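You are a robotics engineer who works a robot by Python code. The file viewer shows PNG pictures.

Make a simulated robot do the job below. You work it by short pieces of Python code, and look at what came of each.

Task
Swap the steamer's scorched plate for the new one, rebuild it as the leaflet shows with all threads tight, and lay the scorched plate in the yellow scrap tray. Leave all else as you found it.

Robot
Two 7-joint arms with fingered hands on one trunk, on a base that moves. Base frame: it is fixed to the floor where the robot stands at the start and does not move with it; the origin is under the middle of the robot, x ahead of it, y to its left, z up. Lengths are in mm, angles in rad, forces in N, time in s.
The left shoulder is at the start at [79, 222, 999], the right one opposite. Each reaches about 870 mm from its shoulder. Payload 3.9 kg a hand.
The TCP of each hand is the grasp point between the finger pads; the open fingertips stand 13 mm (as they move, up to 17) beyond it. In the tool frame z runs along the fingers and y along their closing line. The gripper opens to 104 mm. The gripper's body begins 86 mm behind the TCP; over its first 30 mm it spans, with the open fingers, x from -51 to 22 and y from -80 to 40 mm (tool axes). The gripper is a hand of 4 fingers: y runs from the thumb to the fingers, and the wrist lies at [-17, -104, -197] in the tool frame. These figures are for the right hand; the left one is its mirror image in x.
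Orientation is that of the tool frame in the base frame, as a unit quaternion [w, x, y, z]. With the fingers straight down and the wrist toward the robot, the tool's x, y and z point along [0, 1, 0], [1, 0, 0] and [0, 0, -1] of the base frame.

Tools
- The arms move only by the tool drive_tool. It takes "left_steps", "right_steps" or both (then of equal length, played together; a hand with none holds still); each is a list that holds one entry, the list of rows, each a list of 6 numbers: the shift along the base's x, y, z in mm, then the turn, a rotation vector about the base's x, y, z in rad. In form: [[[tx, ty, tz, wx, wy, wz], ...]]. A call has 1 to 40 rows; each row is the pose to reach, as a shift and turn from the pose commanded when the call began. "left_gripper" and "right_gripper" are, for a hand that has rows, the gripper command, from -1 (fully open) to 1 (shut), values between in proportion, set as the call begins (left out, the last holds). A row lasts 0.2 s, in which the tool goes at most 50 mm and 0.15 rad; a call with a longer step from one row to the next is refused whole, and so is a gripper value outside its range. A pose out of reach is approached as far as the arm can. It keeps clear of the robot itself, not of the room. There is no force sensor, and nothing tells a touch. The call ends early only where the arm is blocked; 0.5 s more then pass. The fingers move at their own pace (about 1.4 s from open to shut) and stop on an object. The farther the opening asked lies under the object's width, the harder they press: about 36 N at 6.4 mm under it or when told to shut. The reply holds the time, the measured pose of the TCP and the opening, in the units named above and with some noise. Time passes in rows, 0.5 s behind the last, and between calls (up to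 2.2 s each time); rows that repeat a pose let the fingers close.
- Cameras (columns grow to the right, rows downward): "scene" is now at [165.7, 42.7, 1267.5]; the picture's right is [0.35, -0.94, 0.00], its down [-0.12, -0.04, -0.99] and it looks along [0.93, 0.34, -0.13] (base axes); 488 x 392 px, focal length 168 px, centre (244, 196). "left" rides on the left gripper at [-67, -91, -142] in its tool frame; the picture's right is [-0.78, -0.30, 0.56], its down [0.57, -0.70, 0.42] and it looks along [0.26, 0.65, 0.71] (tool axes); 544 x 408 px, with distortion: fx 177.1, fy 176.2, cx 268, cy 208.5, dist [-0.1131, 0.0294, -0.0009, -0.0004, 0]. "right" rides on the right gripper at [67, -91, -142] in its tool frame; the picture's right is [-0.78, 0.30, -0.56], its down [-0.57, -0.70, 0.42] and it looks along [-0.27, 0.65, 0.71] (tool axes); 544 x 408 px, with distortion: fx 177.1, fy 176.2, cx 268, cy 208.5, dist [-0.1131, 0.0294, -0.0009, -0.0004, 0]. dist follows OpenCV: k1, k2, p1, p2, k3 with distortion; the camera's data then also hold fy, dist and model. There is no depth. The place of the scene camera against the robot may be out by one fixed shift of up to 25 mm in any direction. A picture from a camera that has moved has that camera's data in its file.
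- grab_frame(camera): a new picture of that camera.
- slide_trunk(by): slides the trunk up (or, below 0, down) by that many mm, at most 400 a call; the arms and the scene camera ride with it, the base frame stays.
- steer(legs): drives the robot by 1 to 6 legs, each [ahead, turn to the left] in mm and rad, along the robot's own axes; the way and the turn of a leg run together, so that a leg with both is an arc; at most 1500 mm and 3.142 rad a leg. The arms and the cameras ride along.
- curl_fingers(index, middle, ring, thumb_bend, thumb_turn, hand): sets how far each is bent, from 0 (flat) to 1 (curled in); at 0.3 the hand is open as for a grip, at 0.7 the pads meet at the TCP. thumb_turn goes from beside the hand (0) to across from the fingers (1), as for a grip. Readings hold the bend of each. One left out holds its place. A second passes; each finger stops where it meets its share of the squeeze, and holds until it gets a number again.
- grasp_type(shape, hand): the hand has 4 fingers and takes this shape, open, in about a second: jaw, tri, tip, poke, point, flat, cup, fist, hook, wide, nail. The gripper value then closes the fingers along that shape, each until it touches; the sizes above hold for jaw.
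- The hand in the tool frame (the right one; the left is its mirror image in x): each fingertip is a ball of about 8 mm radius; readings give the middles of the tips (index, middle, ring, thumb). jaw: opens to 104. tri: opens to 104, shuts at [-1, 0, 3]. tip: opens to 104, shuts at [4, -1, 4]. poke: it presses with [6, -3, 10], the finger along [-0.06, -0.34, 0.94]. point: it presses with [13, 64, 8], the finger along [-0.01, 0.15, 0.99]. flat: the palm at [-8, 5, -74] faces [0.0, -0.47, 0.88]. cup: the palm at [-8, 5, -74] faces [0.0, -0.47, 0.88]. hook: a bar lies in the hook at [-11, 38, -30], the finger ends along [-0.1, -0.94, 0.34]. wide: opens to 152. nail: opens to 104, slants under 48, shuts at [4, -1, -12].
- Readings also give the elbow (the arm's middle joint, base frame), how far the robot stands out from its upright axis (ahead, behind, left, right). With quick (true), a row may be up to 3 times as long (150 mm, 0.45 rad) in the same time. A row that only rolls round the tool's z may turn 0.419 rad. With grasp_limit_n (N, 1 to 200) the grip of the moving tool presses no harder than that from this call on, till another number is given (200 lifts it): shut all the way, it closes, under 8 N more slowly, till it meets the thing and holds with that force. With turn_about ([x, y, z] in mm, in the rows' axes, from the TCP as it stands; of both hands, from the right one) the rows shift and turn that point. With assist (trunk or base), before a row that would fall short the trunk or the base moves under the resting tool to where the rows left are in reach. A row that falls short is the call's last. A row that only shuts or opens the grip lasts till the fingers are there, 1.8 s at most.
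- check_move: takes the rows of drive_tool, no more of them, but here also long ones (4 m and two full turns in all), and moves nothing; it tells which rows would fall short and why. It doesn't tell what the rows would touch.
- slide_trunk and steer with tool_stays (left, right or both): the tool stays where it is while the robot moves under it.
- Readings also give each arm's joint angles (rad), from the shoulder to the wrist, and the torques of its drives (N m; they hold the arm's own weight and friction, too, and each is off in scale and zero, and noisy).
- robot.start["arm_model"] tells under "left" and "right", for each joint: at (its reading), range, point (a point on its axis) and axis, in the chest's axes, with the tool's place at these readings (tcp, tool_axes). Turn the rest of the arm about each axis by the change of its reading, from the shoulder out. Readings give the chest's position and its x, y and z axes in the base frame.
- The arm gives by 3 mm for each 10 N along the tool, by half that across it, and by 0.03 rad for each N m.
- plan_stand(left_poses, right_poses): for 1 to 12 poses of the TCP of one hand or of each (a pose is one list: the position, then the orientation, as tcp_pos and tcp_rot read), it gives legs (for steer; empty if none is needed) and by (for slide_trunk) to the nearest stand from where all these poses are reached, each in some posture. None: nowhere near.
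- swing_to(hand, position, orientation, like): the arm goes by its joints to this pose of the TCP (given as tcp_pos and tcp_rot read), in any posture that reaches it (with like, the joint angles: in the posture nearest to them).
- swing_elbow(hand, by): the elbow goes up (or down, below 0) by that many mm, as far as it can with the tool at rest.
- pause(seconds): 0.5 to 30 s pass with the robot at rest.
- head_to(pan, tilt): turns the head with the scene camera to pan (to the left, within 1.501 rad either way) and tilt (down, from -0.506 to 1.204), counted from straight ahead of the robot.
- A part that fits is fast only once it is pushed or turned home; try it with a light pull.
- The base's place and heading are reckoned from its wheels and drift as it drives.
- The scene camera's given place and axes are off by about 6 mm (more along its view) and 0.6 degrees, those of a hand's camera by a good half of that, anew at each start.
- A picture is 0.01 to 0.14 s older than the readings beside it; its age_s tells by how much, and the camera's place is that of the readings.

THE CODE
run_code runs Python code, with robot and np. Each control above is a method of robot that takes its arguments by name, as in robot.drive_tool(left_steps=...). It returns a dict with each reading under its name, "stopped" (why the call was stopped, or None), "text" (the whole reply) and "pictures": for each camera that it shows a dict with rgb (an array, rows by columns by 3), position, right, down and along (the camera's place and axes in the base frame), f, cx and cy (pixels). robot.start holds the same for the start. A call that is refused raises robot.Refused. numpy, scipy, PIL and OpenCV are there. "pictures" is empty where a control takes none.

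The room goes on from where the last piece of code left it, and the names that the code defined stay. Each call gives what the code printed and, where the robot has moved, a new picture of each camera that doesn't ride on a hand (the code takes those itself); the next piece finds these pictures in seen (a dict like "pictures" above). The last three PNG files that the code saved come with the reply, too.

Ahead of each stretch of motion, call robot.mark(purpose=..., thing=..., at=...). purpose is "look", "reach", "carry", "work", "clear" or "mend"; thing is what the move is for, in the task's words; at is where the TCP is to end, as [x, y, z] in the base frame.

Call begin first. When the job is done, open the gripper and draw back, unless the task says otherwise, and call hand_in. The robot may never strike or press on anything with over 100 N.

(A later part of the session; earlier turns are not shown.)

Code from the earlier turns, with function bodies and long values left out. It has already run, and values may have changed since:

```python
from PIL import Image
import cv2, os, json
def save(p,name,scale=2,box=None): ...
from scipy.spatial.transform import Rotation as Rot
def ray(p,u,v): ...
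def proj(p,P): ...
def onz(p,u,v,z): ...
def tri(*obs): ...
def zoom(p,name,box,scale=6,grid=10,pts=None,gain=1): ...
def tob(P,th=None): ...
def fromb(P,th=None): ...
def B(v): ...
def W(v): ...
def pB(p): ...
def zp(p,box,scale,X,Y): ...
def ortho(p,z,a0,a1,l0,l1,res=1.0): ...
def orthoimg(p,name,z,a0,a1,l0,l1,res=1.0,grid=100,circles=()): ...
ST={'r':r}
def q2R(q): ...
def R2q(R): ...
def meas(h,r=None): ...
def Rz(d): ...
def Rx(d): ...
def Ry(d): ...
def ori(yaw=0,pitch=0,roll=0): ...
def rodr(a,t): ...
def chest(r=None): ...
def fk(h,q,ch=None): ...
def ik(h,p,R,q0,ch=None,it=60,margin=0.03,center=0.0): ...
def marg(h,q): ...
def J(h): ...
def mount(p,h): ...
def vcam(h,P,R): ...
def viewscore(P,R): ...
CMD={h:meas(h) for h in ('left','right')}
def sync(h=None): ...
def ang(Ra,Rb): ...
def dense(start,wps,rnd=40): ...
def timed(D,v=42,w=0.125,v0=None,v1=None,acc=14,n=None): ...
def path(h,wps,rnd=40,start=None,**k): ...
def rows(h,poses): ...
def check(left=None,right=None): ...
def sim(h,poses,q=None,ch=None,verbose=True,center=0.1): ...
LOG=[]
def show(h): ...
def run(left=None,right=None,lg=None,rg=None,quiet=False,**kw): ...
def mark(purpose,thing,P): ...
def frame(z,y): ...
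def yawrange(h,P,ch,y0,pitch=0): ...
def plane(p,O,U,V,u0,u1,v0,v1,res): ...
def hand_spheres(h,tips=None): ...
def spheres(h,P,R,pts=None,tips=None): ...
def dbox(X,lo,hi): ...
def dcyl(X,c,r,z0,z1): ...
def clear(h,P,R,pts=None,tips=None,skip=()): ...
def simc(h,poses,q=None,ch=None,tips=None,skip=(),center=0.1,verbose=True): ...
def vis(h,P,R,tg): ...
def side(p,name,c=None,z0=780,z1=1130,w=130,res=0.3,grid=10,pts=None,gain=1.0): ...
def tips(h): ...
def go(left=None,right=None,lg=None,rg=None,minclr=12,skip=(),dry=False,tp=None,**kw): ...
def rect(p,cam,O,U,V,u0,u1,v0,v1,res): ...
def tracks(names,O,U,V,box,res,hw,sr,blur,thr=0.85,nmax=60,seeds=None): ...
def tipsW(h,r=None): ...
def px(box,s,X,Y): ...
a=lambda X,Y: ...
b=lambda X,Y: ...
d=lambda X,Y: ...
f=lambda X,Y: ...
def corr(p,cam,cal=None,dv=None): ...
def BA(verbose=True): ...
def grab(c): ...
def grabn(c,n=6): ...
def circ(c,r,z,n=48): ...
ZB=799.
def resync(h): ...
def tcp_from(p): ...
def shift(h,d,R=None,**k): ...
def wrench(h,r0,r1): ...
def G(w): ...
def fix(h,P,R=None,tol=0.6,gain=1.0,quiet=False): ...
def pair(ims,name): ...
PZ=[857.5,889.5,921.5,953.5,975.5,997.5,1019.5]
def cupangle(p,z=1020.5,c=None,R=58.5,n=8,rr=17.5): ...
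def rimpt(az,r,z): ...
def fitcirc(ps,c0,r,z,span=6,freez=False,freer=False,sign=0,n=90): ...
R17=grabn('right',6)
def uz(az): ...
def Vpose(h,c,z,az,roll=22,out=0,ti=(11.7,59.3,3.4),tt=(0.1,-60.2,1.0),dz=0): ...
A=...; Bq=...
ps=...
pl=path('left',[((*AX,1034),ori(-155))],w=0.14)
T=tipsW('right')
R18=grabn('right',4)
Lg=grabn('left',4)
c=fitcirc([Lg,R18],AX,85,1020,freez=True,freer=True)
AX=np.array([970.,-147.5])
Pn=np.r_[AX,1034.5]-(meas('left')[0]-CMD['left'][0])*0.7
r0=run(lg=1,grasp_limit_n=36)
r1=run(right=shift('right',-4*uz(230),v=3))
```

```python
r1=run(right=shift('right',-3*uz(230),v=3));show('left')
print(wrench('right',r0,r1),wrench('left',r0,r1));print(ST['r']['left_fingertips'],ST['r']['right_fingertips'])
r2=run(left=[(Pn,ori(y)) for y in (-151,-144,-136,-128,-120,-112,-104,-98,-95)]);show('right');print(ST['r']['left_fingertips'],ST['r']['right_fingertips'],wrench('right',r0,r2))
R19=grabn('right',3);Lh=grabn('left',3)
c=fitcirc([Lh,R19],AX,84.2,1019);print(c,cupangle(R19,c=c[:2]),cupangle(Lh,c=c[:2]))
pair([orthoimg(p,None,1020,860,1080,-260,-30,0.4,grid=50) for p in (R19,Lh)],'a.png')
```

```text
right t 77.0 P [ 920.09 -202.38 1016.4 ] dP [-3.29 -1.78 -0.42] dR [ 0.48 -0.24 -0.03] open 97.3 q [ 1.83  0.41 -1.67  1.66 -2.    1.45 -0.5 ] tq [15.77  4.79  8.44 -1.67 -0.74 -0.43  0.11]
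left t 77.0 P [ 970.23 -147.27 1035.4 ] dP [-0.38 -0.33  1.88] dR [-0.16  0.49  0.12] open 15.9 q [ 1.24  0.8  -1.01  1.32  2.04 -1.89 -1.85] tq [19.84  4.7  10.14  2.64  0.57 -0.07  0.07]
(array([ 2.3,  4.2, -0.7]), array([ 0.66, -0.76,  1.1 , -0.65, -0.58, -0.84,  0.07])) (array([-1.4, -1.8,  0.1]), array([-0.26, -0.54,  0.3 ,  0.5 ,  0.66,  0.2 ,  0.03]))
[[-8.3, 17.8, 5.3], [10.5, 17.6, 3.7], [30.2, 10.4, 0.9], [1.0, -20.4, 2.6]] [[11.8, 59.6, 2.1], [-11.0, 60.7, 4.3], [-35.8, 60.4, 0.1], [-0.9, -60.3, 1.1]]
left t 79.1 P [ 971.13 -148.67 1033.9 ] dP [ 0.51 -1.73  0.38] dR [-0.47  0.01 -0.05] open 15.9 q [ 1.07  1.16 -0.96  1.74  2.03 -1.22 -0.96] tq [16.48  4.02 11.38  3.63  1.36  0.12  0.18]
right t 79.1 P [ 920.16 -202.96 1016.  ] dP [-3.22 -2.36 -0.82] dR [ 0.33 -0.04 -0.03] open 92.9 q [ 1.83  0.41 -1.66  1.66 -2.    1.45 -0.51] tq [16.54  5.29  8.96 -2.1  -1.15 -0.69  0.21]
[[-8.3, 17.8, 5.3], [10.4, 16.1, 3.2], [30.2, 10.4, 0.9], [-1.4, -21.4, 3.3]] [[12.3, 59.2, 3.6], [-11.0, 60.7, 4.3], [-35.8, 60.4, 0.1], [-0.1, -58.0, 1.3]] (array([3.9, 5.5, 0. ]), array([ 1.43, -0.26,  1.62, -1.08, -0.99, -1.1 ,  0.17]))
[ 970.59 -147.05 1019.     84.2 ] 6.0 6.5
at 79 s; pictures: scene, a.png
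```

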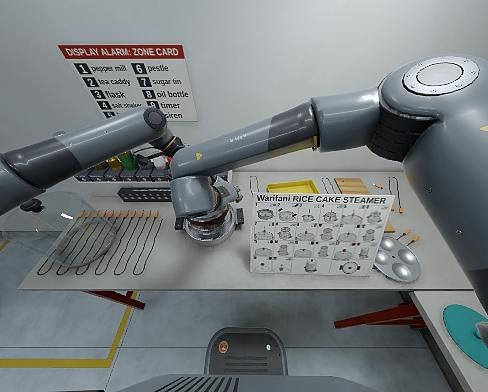

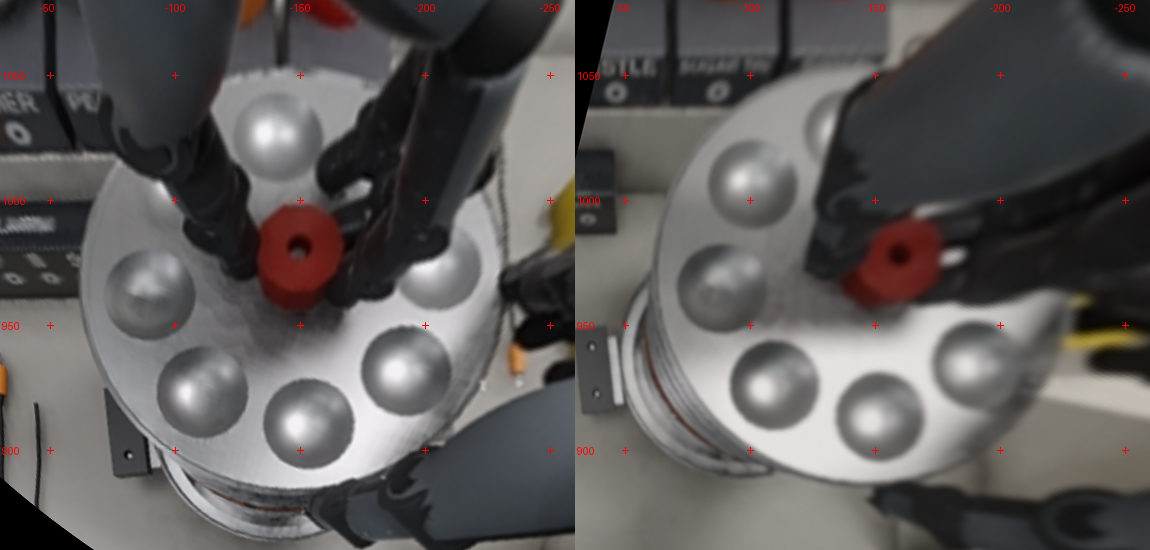

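```python
RW=Vpose('right',AX,1010,207,out=100)
ps=path('right',[Vpose('right',AX,1018,228,out=14),RW],rnd=12)
def gap(A,Bq): return (np.linalg.norm(A[:,None,:3]-Bq[None,:,:3],axis=2)-A[:,None,3]-Bq[None,:,3]).min().round()
print([gap(spheres('right',*RW),spheres('left',np.r_[AX,1034],ori(y),tips=tips('left'))) for y in range(-90,91,20)])
mark('clear','steamer plates',RW[0])
go(right=ps,skip=('stack','post'))
def turn(P,y0,y1,step=14,dz=0):
    n=int(np.ceil(abs(y1-y0)/step))+2;t=np.r_[0,np.cumsum(np.minimum(1,np.minimum(np.arange(1,n+1)*.4,np.arange(n,0,-1)*.4)))];t/=t[-1]
    return [(np.array(P,float)+[0,0,dz*f],ori(y0+(y1-y0)*f)) for f in t[1:]]
pl=turn(Pn,-95,70,dz=1.0)
mark('work','red nut',(*AX,1036))
r3=go(left=pl,skip=('stack','post'));print(ST['r']['left_fingertips'])
R20=grabn('right',6)
c=fitcirc([R20,grab('left')],AX,84.2,1019);print(c,cupangle(R20,c=c[:2]))
pair([side(p,None,c=cc,z0=1000,z1=1060,w=40,res=0.11,gain=1.4) for p,cc in ((R20,c),)],'b.png')
save(R20,'a.png',2)
```

```text
[np.float64(72.0), np.float64(31.0), np.float64(-1.0), np.float64(-3.0), np.float64(20.0), np.float64(13.0), np.float64(29.0), np.float64(59.0), np.float64(85.0), np.float64(100.0)]
sim right 6 err 0.0 margin 0.49 q [ 2.12  0.22 -1.83  1.76 -1.54  1.51  0.05] elbow [ 752. -423. 1406.] {'leaflet': (20, 12, 2)}
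right t 81.3 P [ 810.29 -229.26 1008.1 ] dP [-1.63 -1.4  -1.72] dR [ 0.13 -0.34  0.09] open 102.4 q [ 1.87  0.27 -1.65  1.78 -1.77  1.74  0.05] tq [13.34  6.03  6.98 -0.33  0.31  0.68 -0.01]
sim left 14 err 0.0 margin 0.15 q [ 1.54  0.95 -1.57  1.99  1.26 -1.81  2.56] elbow [ 756.   63. 1311.] {}
left hand would fall short: row 8, 9, 10, 11, 12, 13, 14 (row 8: the arm would meet the other arm; short by 1.0 mm and 0.122 rad; another posture of the arm reaches the last pose; with assist the robot looks for a place from which the rows are in reach)
left fingertips at the last pose, as now bent (base frame): [[950.0, 289.0, 1030.0], [931.0, 285.0, 1031.0], [912.0, 278.0, 1035.0], [945.0, 250.0, 1032.0]]
Traceback (most recent call last):
  File "code49", line 13, in <module>
    r3=go(left=pl,skip=('stack','post'));print(ST['r']['left_fingertips'])
  File "code19", line 23, in go
    if not ok: raise RuntimeError('not moved')
               ^^^^^^^^^^^^^^^^^^^^^^^^^^^^^^^
RuntimeError: not moved
at 81 s; pictures: scene
```

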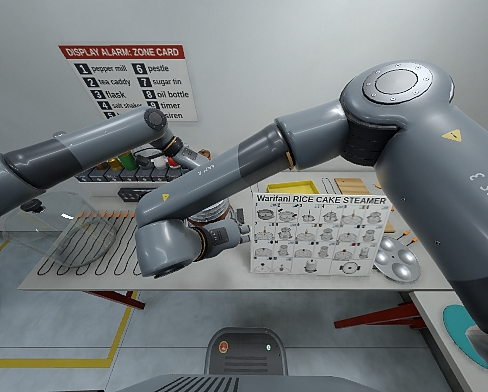

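```python
RW=(RW[0]+[-12,0,-80],RW[1])
print([gap(spheres('right',*RW),spheres('left',np.r_[AX,1034],ori(y),tips=tips('left'))) for y in range(-90,91,20)],vis('right',*RW,np.array([[*AX,1030],[*AX,1060]]))[0::2])
ps=path('right',[RW],v=40,v0=20)
pl=turn(Pn,-95,70,dz=1.0)
r3=go(left=pl,right=ps,skip=('stack','post'));print(ST['r']['left_fingertips'])
R20=grabn('right',6)
c=fitcirc([R20,grab('left')],AX,84.2,1019);print(c,cupangle(R20,c=c[:2]))
pair([side(p,None,c=cc,z0=1000,z1=1060,w=40,res=0.11,gain=1.4) for p,cc in ((R20,c),)],'b.png')
save(R20,'a.png',2)
```

```text
[np.float64(105.0), np.float64(71.0), np.float64(48.0), np.float64(46.0), np.float64(67.0), np.float64(74.0), np.float64(80.0), np.float64(96.0), np.float64(107.0), np.float64(110.0)] (array([False, False]), array([[  -8.49,   58.49],
       [-244.89, -141.88]]))
sim left 14 err 0.0 margin 0.15 q [ 1.54  0.95 -1.57  1.99  1.26 -1.81  2.56] elbow [ 756.   63. 1311.] {}
sim right 4 err 0.0 margin 0.4 q [ 1.97  0.06 -1.91  1.67 -1.65  1.46  0.16] elbow [ 762. -396. 1348.] {'leaflet': (25, 6, 3)}
left t 84.6 P [ 969.09 -146.64 1035.  ] dP [-1.52  0.31  0.48] dR [ 0.47 -0.07  0.29] open 15.8 q [ 1.32  0.92 -1.34  1.99  1.11 -1.98  2.51] tq [16.05  3.98 10.51  0.54 -1.6  -0.49  0.09]
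right t 84.6 P [ 798.52 -229.25  932.2 ] dP [-1.4  -1.39  2.38] dR [ 0.11 -0.23  0.21] open 102.4 q [ 1.76  0.13 -1.77  1.7  -1.86  1.67  0.13] tq [12.75  5.29  6.49  0.67  0.3   0.76  0.02]
[[-8.3, 17.8, 5.3], [10.4, 15.4, 3.7], [30.2, 10.4, 0.9], [-0.1, -20.8, 2.4]]
[ 967.14 -147.19 1019.     84.2 ] 10.5
at 85 s; pictures: scene, b.png, a.png
```

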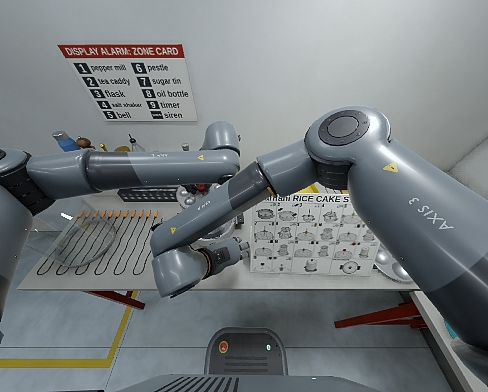

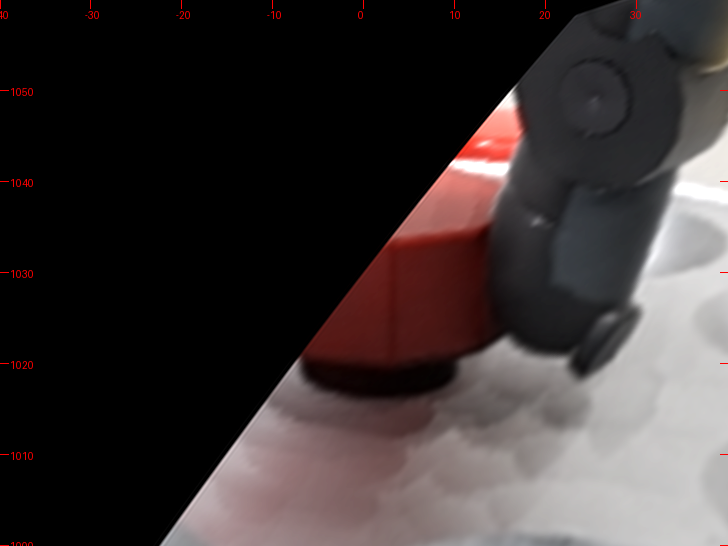

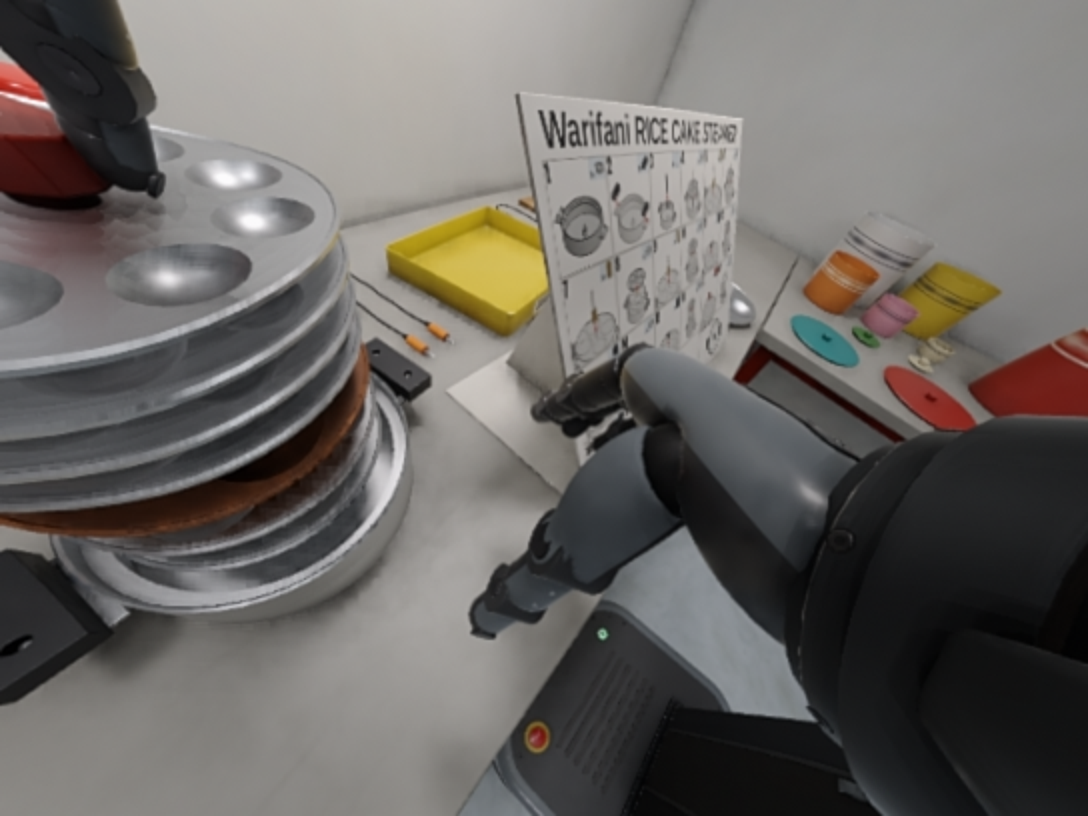

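```python
Li=grabn('left',4)
c=fitcirc([Li],AX,84.2,1019,span=8);print(c,cupangle(Li,c=c[:2]))
zoom(R20,'a.png',(0,20,100,120),10,pts=np.r_[circ(c,15,1038,24),circ(c,15,1025,24),circ(c,8.5,1020.3,16)],gain=1.4)
orthoimg(Li,'b.png',1020,860,1080,-260,-30,0.4,grid=50)
```

```text
[ 968.34 -147.49 1019.     84.2 ] 13.5
at 85 s; pictures: a.png, b.png
```

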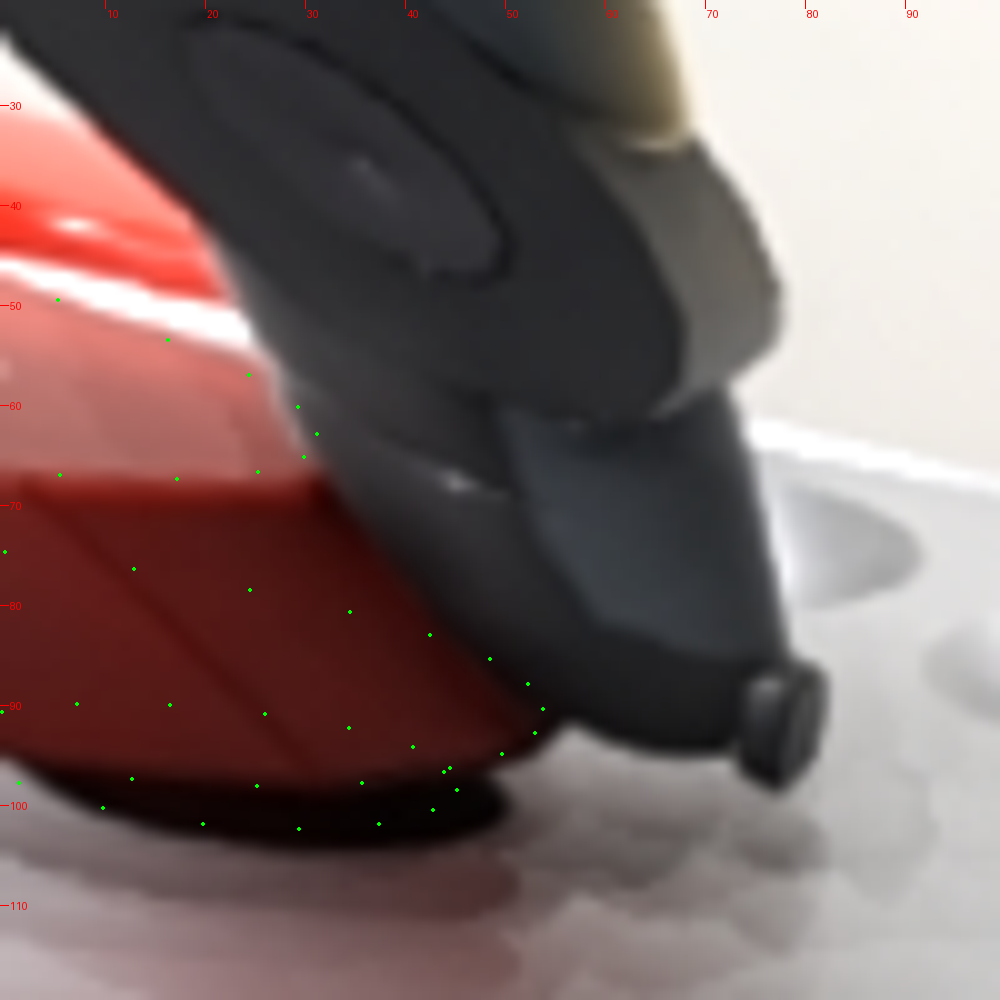

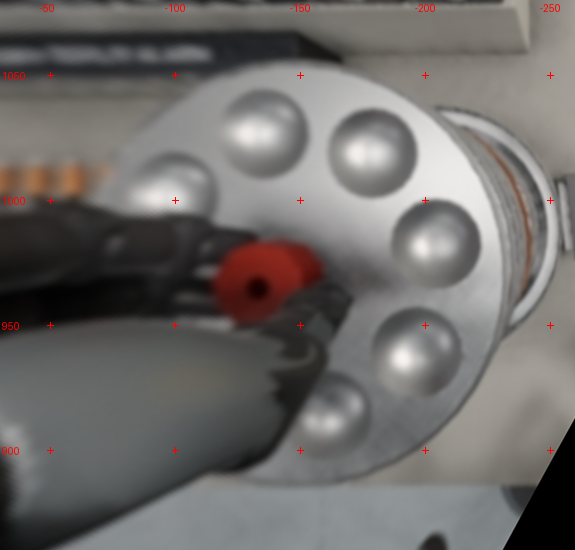

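```python
R20=grabn('right',8)
ims=[np.concatenate([ortho(p,z+1,865,1070,-245,-50,0.5) for z in (921.5,953.5,975.5,997.5)],1) for p in (R17,R20)]
Image.fromarray(np.clip(np.concatenate(ims,0)*1.7,0,255).astype(np.uint8)).save('b.png')
side(R20,'a.png',c=c,z0=720,z1=1060,w=140,res=0.3,gain=1.5,pts=np.concatenate([circ(c,85,z,24) for z in PZ]))
```

```text
at 85 s; pictures: b.png, a.png
```

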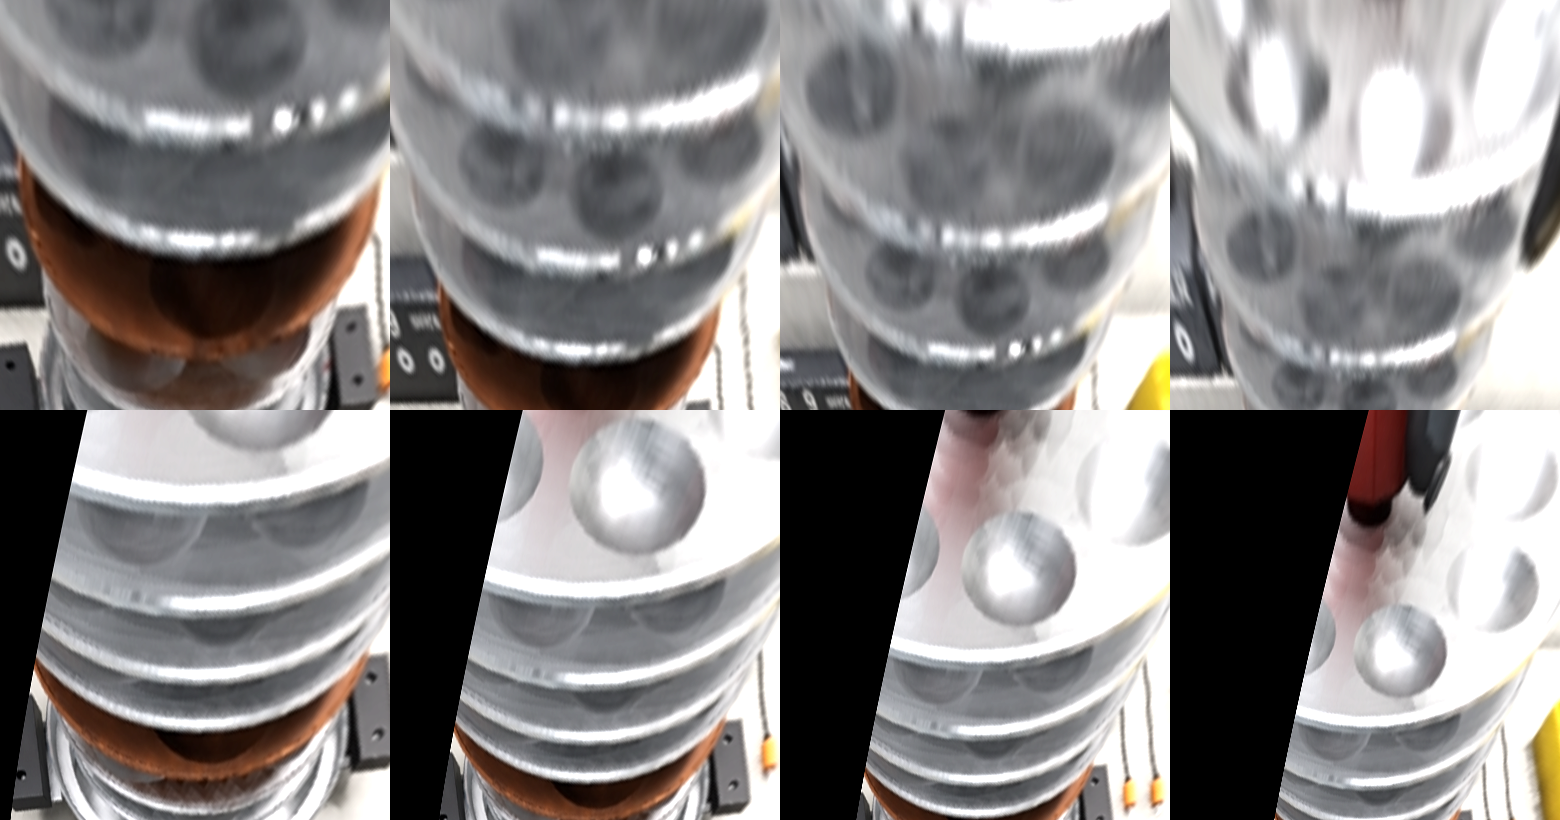

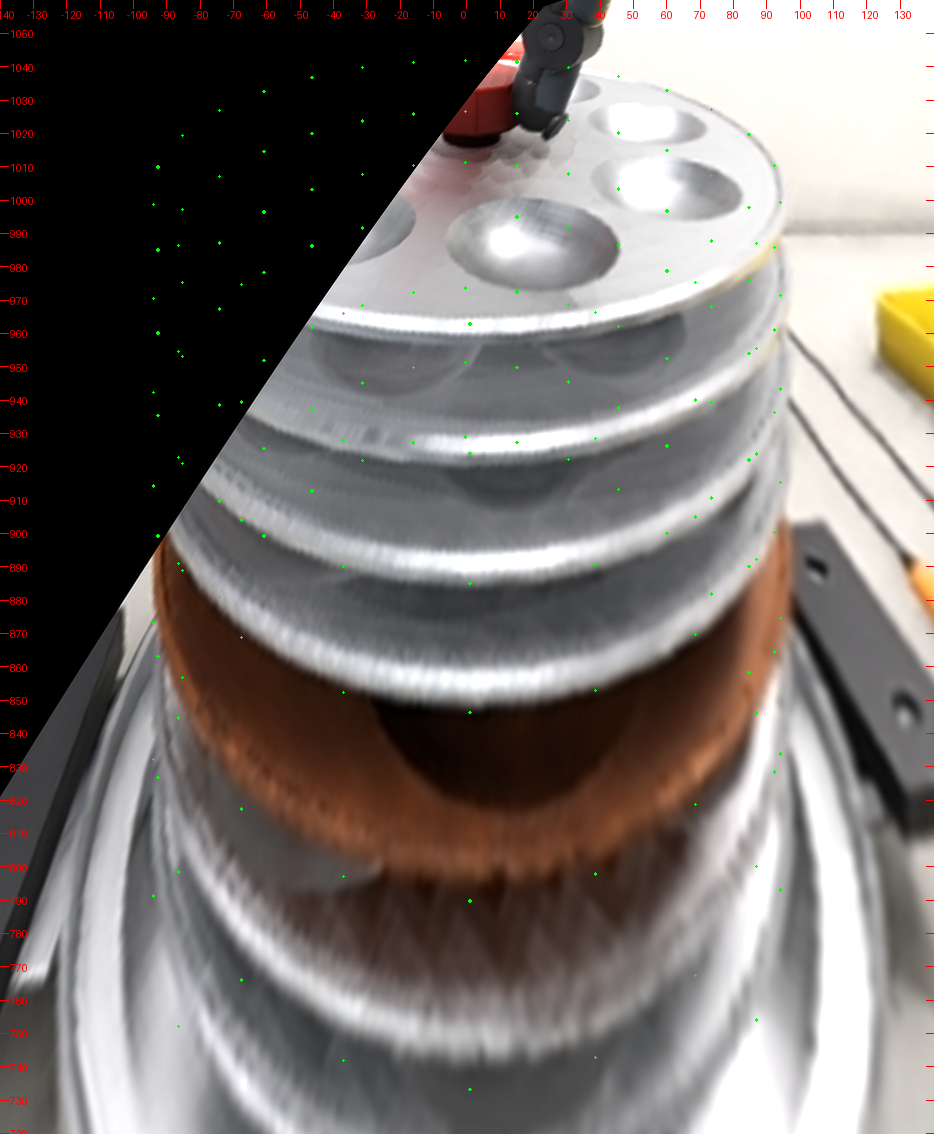

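```python
AX=np.array([969.6,-147.5])
def stroke(z,y0,y1,dz,force=14,back_from=None,w=46):
    if back_from is not None:
        Pc=CMD['left'][0]
        ps=[(Pc,ori(back_from))]+turn(np.r_[AX,z],back_from,y0,step=21)
        run(left=ps,lg=G(w),quiet=True)
        run(lg=1,grasp_limit_n=force,quiet=True)
    r=run(left=turn(np.r_[AX,z],y0,y1,step=17,dz=dz));print(r['left_fingertips'])
def nutpic(name='a.png'):
    p=grabn('right',4);zoom(p,name,(0,0,100,120),7,pts=np.r_[circ(AX,15,1038,24),circ(AX,8.5,1020.3,16)],gain=1.4);return p
mark('work','red nut',(*AX,1037))
t=check(left=turn(np.r_[AX,1034.5],70,-150,step=21));print(t)
stroke(1034.5,-150,70,2.0,back_from=70)
R21=nutpic()
```

```text
left hand would fall short: row 11, 12, 13 (row 11: joint 3, 5, 7 at its end (1 is at the shoulder); short by 2.0 mm and 1.553 rad; another posture of the arm reaches the last pose; with assist the robot looks for a place from which the rows are in reach)
left fingertips at the last pose, as now bent (base frame): [[926.0, 259.0, 1030.0], [942.0, 250.0, 1031.0], [961.0, 244.0, 1035.0], [955.0, 287.0, 1032.0]]
left t 94.9 P [ 970.49 -148.15 1036.5 ] dP [ 0.89 -0.65 -0.  ] dR [ 0.13 -0.3   0.06] open 22.4 q [ 1.5   0.95 -1.53  2.    1.24 -1.85  2.56] tq [16.06  2.61  9.71  1.4  -0.11 -0.5  -0.09]
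[[-7.8, 18.2, 3.5], [11.2, 19.7, 3.3], [31.0, 11.9, -0.2], [-1.7, -21.4, 3.1]]
at 95 s; pictures: scene, a.png
```

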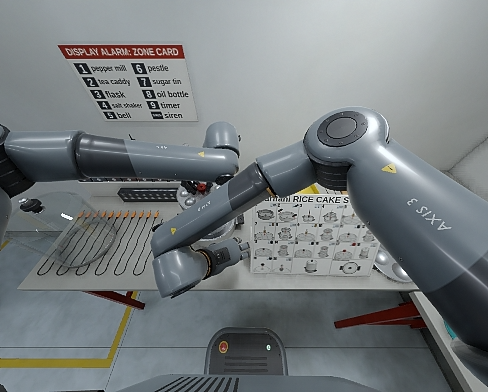

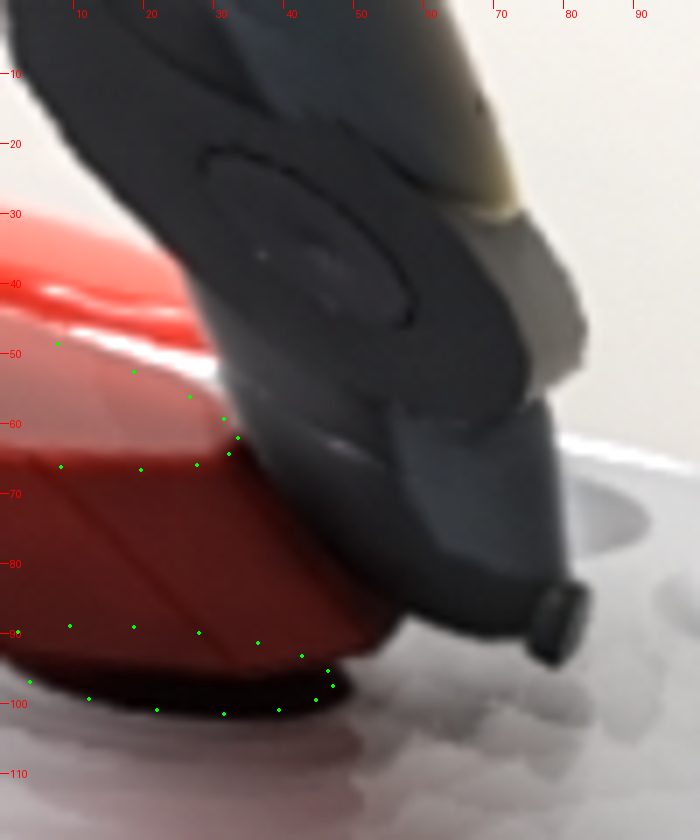

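```python
def yawof(R): return np.degrees(np.arctan2(R[1,1],R[0,1]))
for r_ in LOG[-3:]:
    P,R=meas('left',r_);print(r_['clock'],r_['stopped'],P,yawof(R).round(1),r_['left_joint angles'],r_['left_opening'],r_['left_fingertips'],r_['text'].split('\n')[0][:200])
Lj=grabn('left',4);c=fitcirc([Lj],AX,84.2,1019,span=8);print(c,cupangle(Lj,c=c[:2]))
for y0 in (-120,-135,-150):
    for st in (14,21): print(y0,st,check(left=turn(np.r_[AX,1035.5],70,y0,step=st)).split('\n')[0])
```

```text
88.9 None [ 968.88 -147.09 1034.8 ] -150.2 [1.372, 0.881, -1.237, 1.339, 2.203, -1.742, -1.845] 46.0 [[-9.6, 31.8, 4.2], [11.1, 31.1, 3.2], [31.6, 30.2, 0.6], [-0.8, -31.4, 3.1]] clock: 88.9
91.4 None [ 968.29 -148.14 1034.8 ] -149.9 [1.372, 0.881, -1.237, 1.34, 2.203, -1.742, -1.84] 22.7 [[-7.8, 18.2, 3.5], [10.5, 18.9, 4.8], [31.0, 11.9, -0.2], [0.2, -22.6, 2.1]] clock: 91.4
94.9 None [ 970.49 -148.15 1036.5 ] 70.1 [1.503, 0.948, -1.529, 2.0, 1.236, -1.847, 2.564] 22.4 [[-7.8, 18.2, 3.5], [11.2, 19.7, 3.3], [31.0, 11.9, -0.2], [-1.7, -21.4, 3.1]] clock: 94.9
[ 971.23 -146.11 1019.     84.2 ] 12.5
-120 14 left hand would fall short: row 15, 16 (row 15: joint 3, 5, 7 at its end (1 is at the shoulder); short by 1.0 mm and 1.78 rad; another posture of the arm reaches the last pose; with assist the robot looks for a place from which the rows are in reach)
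-120 21 left hand would fall short: row 11, 12 (row 11: joint 3, 5, 7 at its end (1 is at the shoulder); short by 2.0 mm and 1.815 rad; another posture of the arm reaches the last pose; with assist the robot looks for a place from which the rows are in reach)
-135 14 left hand would fall short: row 15, 16, 17 (row 15: joint 3, 5, 7 at its end (1 is at the shoulder); short by 2.0 mm and 1.693 rad; another posture of the arm reaches the last pose; with assist the robot looks for a place from which the rows are in reach)
-135 21 left hand would fall short: row 10, 11, 12 (row 10: joint 3, 5, 7 at its end (1 is at the shoulder); short by 1.0 mm and 1.833 rad; another posture of the arm reaches the last pose; with assist the robot looks for a place from which the rows are in reach)
-150 14 left hand would fall short: row 15, 16, 17, 18 (row 15: joint 3, 5, 7 at its end (1 is at the shoulder); short by 1.0 mm and 1.676 rad; another posture of the arm reaches the last pose; with assist the robot looks for a place from which the rows are in reach)
-150 21 left hand would fall short: row 11, 12, 13 (row 11: joint 3, 5, 7 at its end (1 is at the shoulder); short by 2.0 mm and 1.553 rad; another posture of the arm reaches the last pose; with assist the robot looks for a place from which the rows are in reach)
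at 95 s; pictures: scene
```

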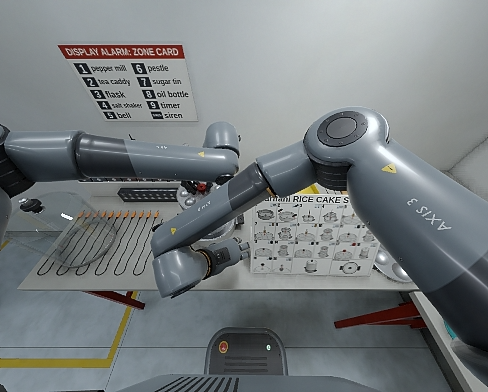

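```python
def rows(h,poses):
    P0,R0_=CMD[h];out=[];prev=np.zeros(3)
    for P,R in poses:
        v=Rot.from_matrix(R@R0_.T).as_rotvec();a=np.linalg.norm(v)
        if a>1e-6:
            v2=v-2*np.pi*v/a
            if np.linalg.norm(v2-prev)<np.linalg.norm(v-prev): v=v2
        prev=v;out.append([float(x) for x in np.r_[W(P-P0),W(v)]])
    return [out]
def stroke(z,y0,y1,dz,force=14,back_from=None,w=46):
    if back_from is not None:
        ps=[(CMD['left'][0],ori(back_from))]+turn(np.r_[AX,z],back_from,y0,step=21)
        t=check(left=ps);assert 'every row' in t,t
        run(left=ps,lg=G(w),quiet=True)
        run(lg=1,grasp_limit_n=force,quiet=True)
    ps=turn(np.r_[AX,z],y0,y1,step=17,dz=dz);t=check(left=ps);assert 'every row' in t,t
    r=run(left=ps);print(r['left_fingertips'])
AX=np.array([970.,-147.3])
mark('work','red nut',(*AX,1039))
stroke(1036,-150,70,3.0,back_from=70)
R22=nutpic()
```

```text
left t 104.4 P [ 969.7  -147.46 1038.9 ] dP [-0.3  -0.16 -0.1 ] dR [-0.04 -0.11  0.29] open 19.1 q [ 1.51  0.95 -1.54  2.    1.25 -1.84  2.56] tq [17.16  3.15 10.88  1.2  -1.05 -0.44  0.06]
[[-8.1, 17.9, 3.2], [10.9, 18.4, 4.5], [30.0, 10.9, 0.6], [-0.5, -20.7, 3.4]]
at 104 s; pictures: scene, a.png
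```

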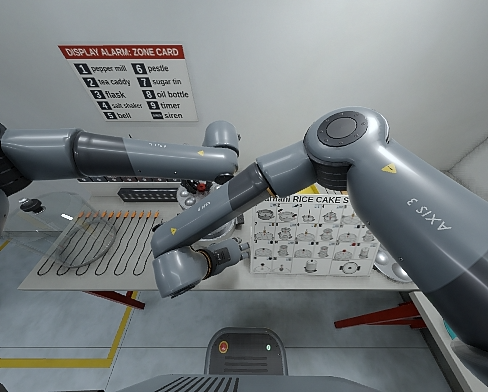

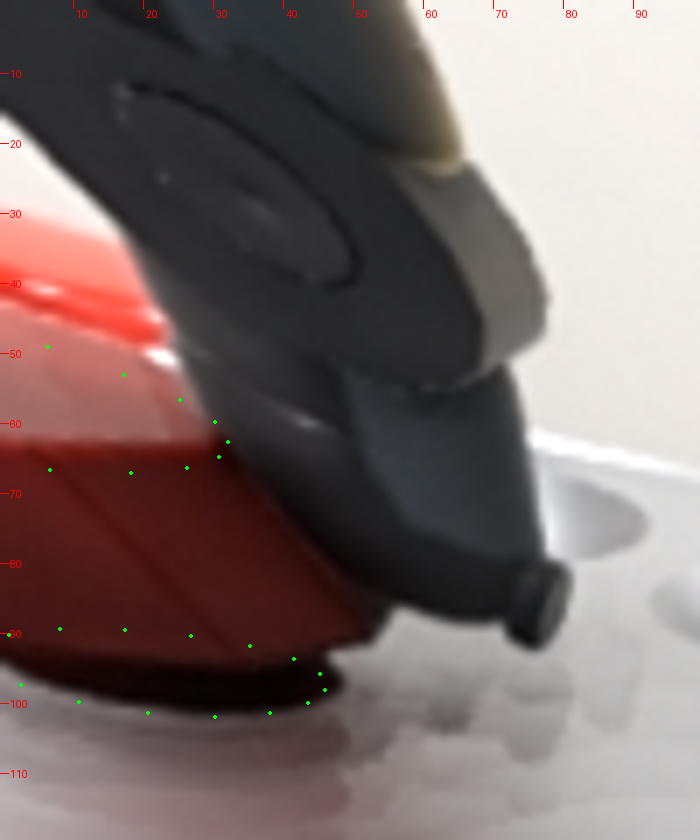

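```python
def nutz(p):
    "height of the nut's top from its front edge"
    d=p['position'][:2]-AX;a0=np.degrees(np.arctan2(d[1],d[0]));zs=np.arange(1033,1050,0.1);g=np.asarray(p['rgb'],np.float32)[...,1];out=[]
    for da in (25,35,45):
        Q=np.array([np.r_[AX+14.5*uz(a0+da)[:2],z] for z in zs]);uv=proj(p,Q).astype(np.float32)
        v=cv2.remap(g,uv[None,:,0],uv[None,:,1],cv2.INTER_LINEAR)[0];i=np.argmax(v>(np.median(v[:15])+25));out.append(zs[i])
    return np.round(out,1)
print([nutz(p) for p in (R20,R21,R22)])
zn=np.median(nutz(R22));k=3
for i in range(2):
    stroke(zn-3.0,-150,70,3.0,back_from=70);k+=1
    p=nutpic('s%d.png'%i);z2=nutz(p);print(k,z2);d=np.median(z2)-zn;zn=np.median(z2)
    if d>1.8:break
```

```text
[array([1037.3, 1037.1, 1036.9]), array([1038.5, 1038.5, 1038.2]), array([1039.4, 1039.4, 1039.2])]
left t 114.0 P [ 970.62 -148.11 1037.8 ] dP [ 0.62 -0.81 -1.6 ] dR [ 0.23 -0.34 -0.17] open 20.1 q [ 1.54  0.95 -1.57  2.01  1.26 -1.83  2.57] tq [17.32  3.74 11.41  0.06 -1.54 -0.62  0.06]
[[-8.5, 17.8, 4.4], [11.4, 18.2, 4.2], [30.4, 11.1, 1.0], [-0.3, -20.3, 2.8]]
4 [1040.  1040.1 1039.9]
left t 123.7 P [ 970.65 -146.36 1039.  ] dP [ 0.65  0.94 -1.  ] dR [ 0.02 -0.26  0.18] open 19.9 q [ 1.57  0.96 -1.59  2.01  1.27 -1.81  2.57] tq [17.24  2.38 11.64  0.23 -1.3  -0.33  0.07]
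[[-8.0, 16.9, 4.3], [10.9, 16.0, 4.1], [30.2, 9.6, 0.1], [-0.9, -21.7, 3.5]]
5 [1040.8 1040.9 1040.7]
at 124 s; pictures: scene, s0.png, s1.png
```

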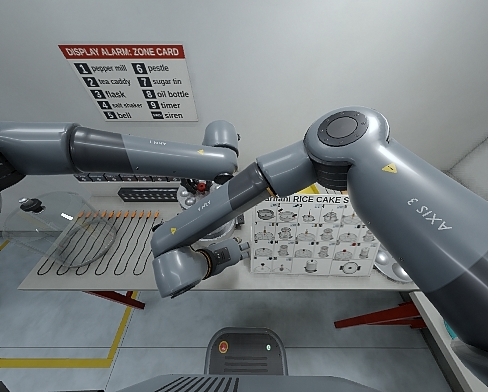

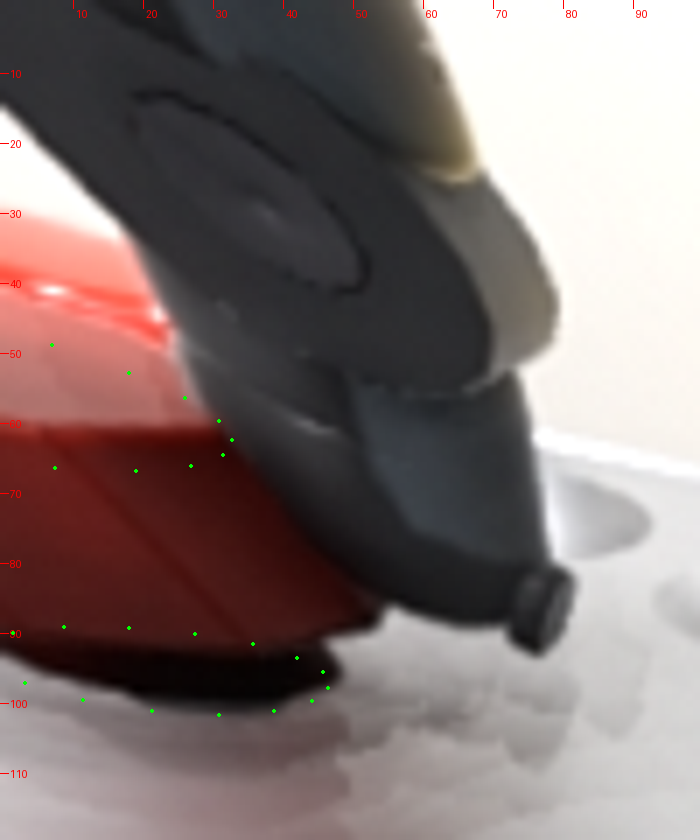

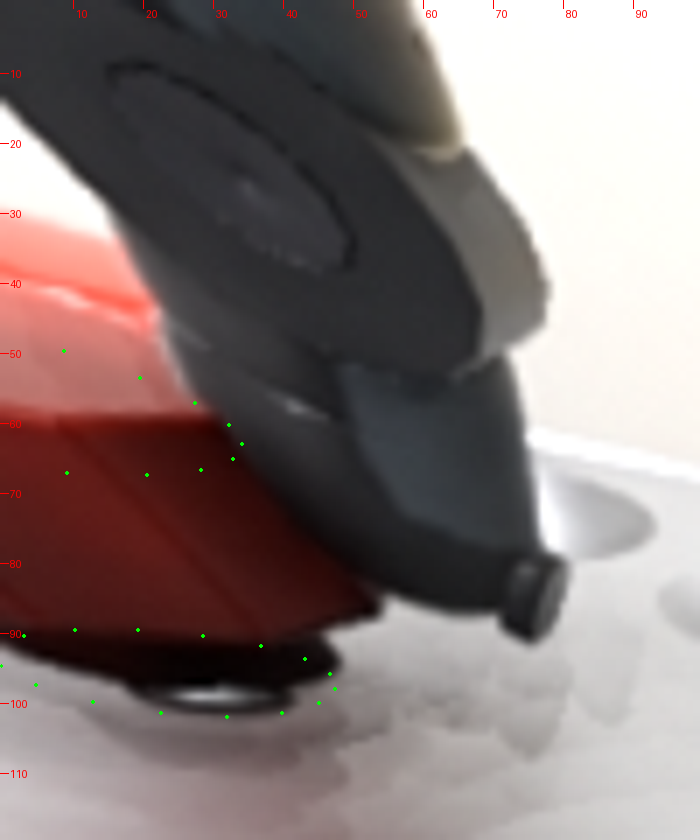

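```python
yb=70
for i in range(3):
    mark('work','red nut',(*AX,zn))
    stroke(zn-3.0,-160,80,3.3,back_from=yb);yb=80;k+=1
    p=nutpic('s%d.png'%i);z2=nutz(p);print(k,z2);d=np.median(z2)-zn;zn=np.median(z2)
    if d>1.6:break
```

```text
left t 133.8 P [ 970.55 -147.3  1039.2 ] dP [ 0.55 -0.   -1.9 ] dR [0.14 0.08 0.07] open 22.4 q [ 1.63  0.9  -1.64  1.93  1.42 -1.82  2.72] tq [18.96  3.92 11.71 -1.16 -1.74 -0.74  0.04]
[[-8.0, 19.7, 4.1], [10.9, 17.5, 3.7], [30.1, 12.3, 0.7], [-0.2, -20.7, 1.8]]
6 [1041.7 1041.7 1041.3]
left t 144.1 P [ 968.81 -147.5  1041.  ] dP [-1.19 -0.2  -1.  ] dR [ 0.4  -0.25  0.29] open 19.6 q [ 1.64  0.9  -1.65  1.93  1.42 -1.82  2.72] tq [17.56  2.72 10.25 -0.1  -0.71 -0.44 -0.04]
[[-7.8, 16.8, 3.5], [10.8, 16.2, 3.7], [29.4, 9.2, 1.6], [0.2, -22.7, 3.1]]
7 [1033.  1043.8 1044. ]
at 144 s; pictures: scene, s0.png, s1.png
```

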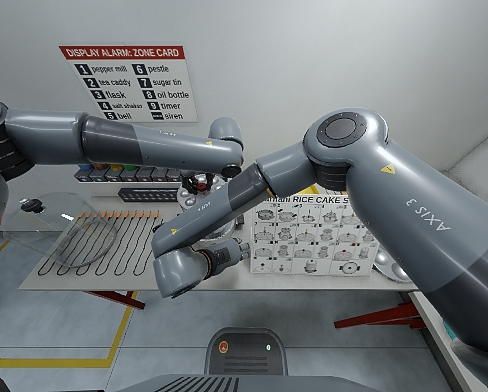

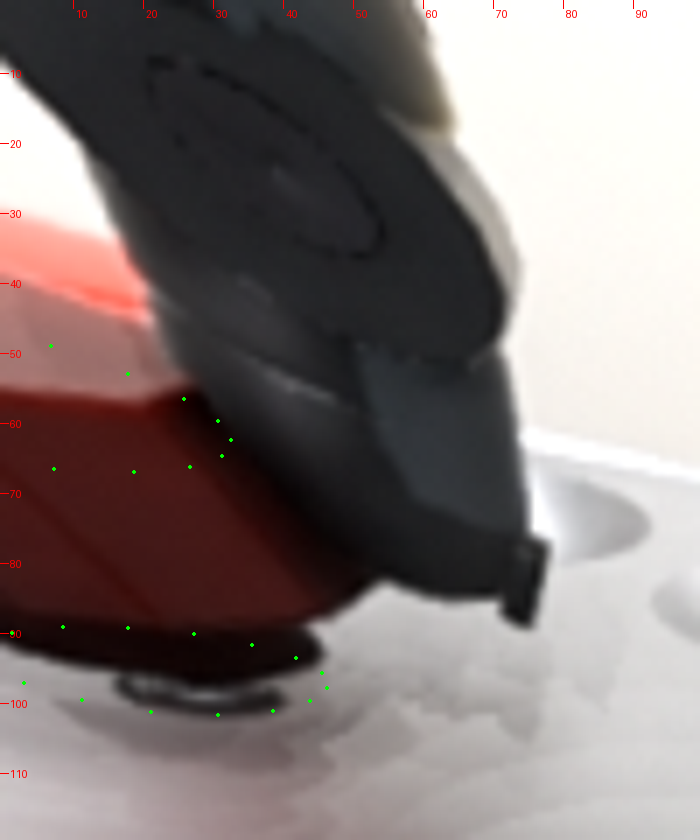

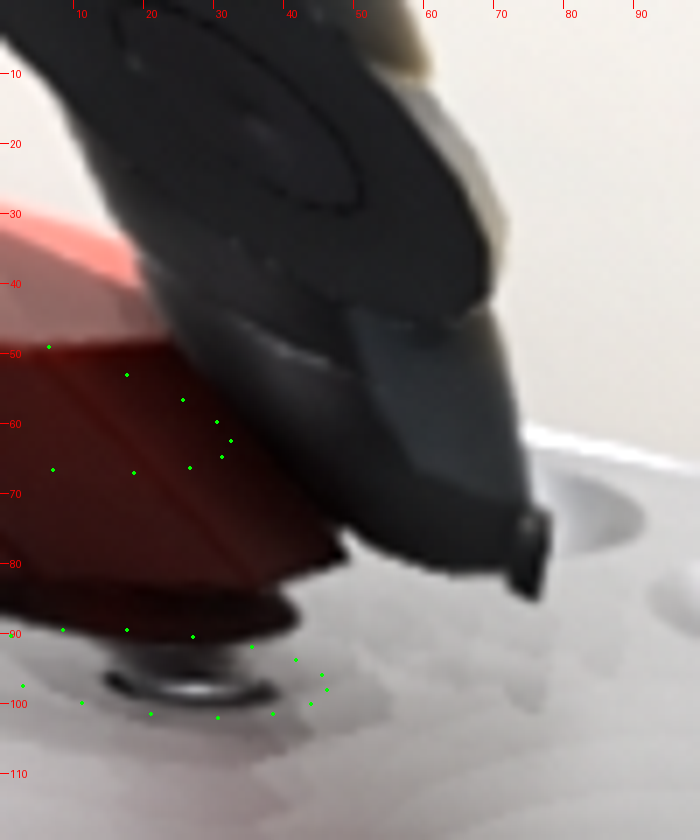

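```python
NUT=np.array([1035.,35.])
P0=CMD['left'][0]
mark('carry','red nut',(*NUT,ZB+15))
run(left=[(P0+[0,0,d_],ori(80)) for d_ in (2,6,11,17)])
p=nutpic('a.png')
ps=path('left',[((*AX,1075),ori(80),10),((1000,-40,1085),ori(10),50),((*NUT,1040),ori(-45),50),((*NUT,ZB+24),ori(-45))],v1=6)
go(left=ps,dry=True,skip=('post',))
```

```text
left t 145.3 P [ 969.05 -148.16 1058.1 ] dP [-0.95 -0.86 -0.9 ] dR [ 0.36  0.01 -0.16] open 19.5 q [ 1.72  0.92 -1.69  1.94  1.48 -1.8   2.71] tq [16.63  4.12  9.81 -1.84 -1.5  -0.69  0.03]
sim left 25 err 0.0 margin 0.26 q [ 0.68  1.1  -0.97  1.36  1.72 -0.68 -0.68] elbow [ 652.  149. 1163.] {'bench': (12, 0, 24), 'shelf': (17, 15, 24), 'pot': (41, 0, 22), 'dome': (68, 38, 24), 'stack': (42, 0, 0)}
dry ok
at 145 s; pictures: scene, a.png
```

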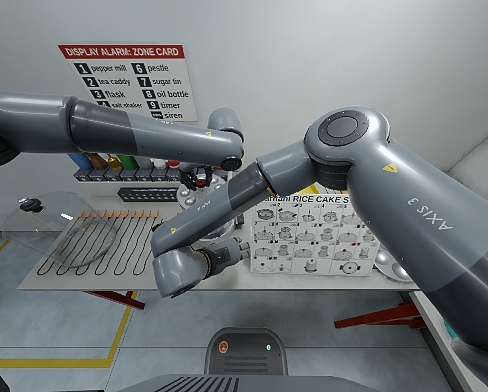

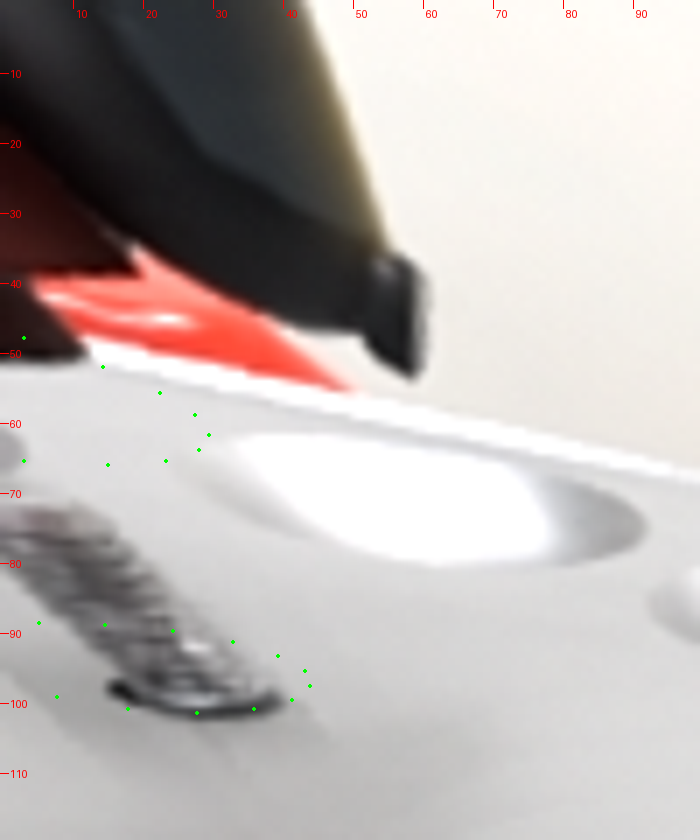

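```python
RN=grabn('right',6);LN_=grabn('left',6)
pair([side(RN,None,z0=1005,z1=1070,w=25,res=0.08,gain=1.2,grid=5),orthoimg(LN_,None,1020.3,950,990,-170,-125,0.08,grid=10)],'a.png')
NUT=np.array([1030.,35.])
ps=path('left',[((*AX,1075),ori(80),10),((1000,-40,1085),ori(10),50),((*NUT,1040),ori(-45),50),((*NUT,ZB+20),ori(-45))],v1=5)
r0=go(left=ps,skip=('post',),minclr=7)
for i in range(4):
    z0_=meas('left')[0][2]
    r1=run(left=shift('left',(0,0,-3),v=3));print(wrench('left',r0,r1),r1['left_fingertips'])
    if z0_-meas('left')[0][2]<1.2:break
Lk=grabn('left',4);zoom(Lk,'b.png',(200,170,360,330),5,pts=np.r_[circ(NUT,15,ZB+17.5,12)],gain=1.3)
```

```text
sim left 25 err 0.0 margin 0.26 q [ 0.67  1.11 -0.98  1.37  1.72 -0.66 -0.68] elbow [ 649.  151. 1163.] {'bench': (8, 0, 24), 'shelf': (20, 15, 24), 'pot': (36, 0, 22), 'dome': (66, 38, 24), 'stack': (42, 0, 0)}
left t 150.8 P [1029.95   31.4   817.8 ] dP [-0.05 -3.6  -1.2 ] dR [-0.18 -0.27  0.09] open 19.7 q [ 1.09  1.16 -1.6   1.33  2.26 -0.44 -0.9 ] tq [16.72  8.49  9.04 -0.89 -0.54  0.25  0.12]
left t 151.3 P [1028.87   34.32  816.8 ] dP [-1.13 -0.68  0.8 ] dR [-0.18 -0.27  0.09] open 19.7 q [ 1.08  1.16 -1.6   1.33  2.26 -0.44 -0.9 ] tq [16.46  8.08  9.38 -0.96 -0.39  0.19  0.04]
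(array([ 0.2, -0.4, -0.6]), array([-0.26, -0.41,  0.34, -0.07,  0.15, -0.06, -0.08])) [[-8.0, 15.5, 3.9], [10.8, 16.2, 3.7], [29.4, 9.2, 1.6], [0.7, -23.2, 3.1]]
at 151 s; pictures: scene, a.png, b.png
```

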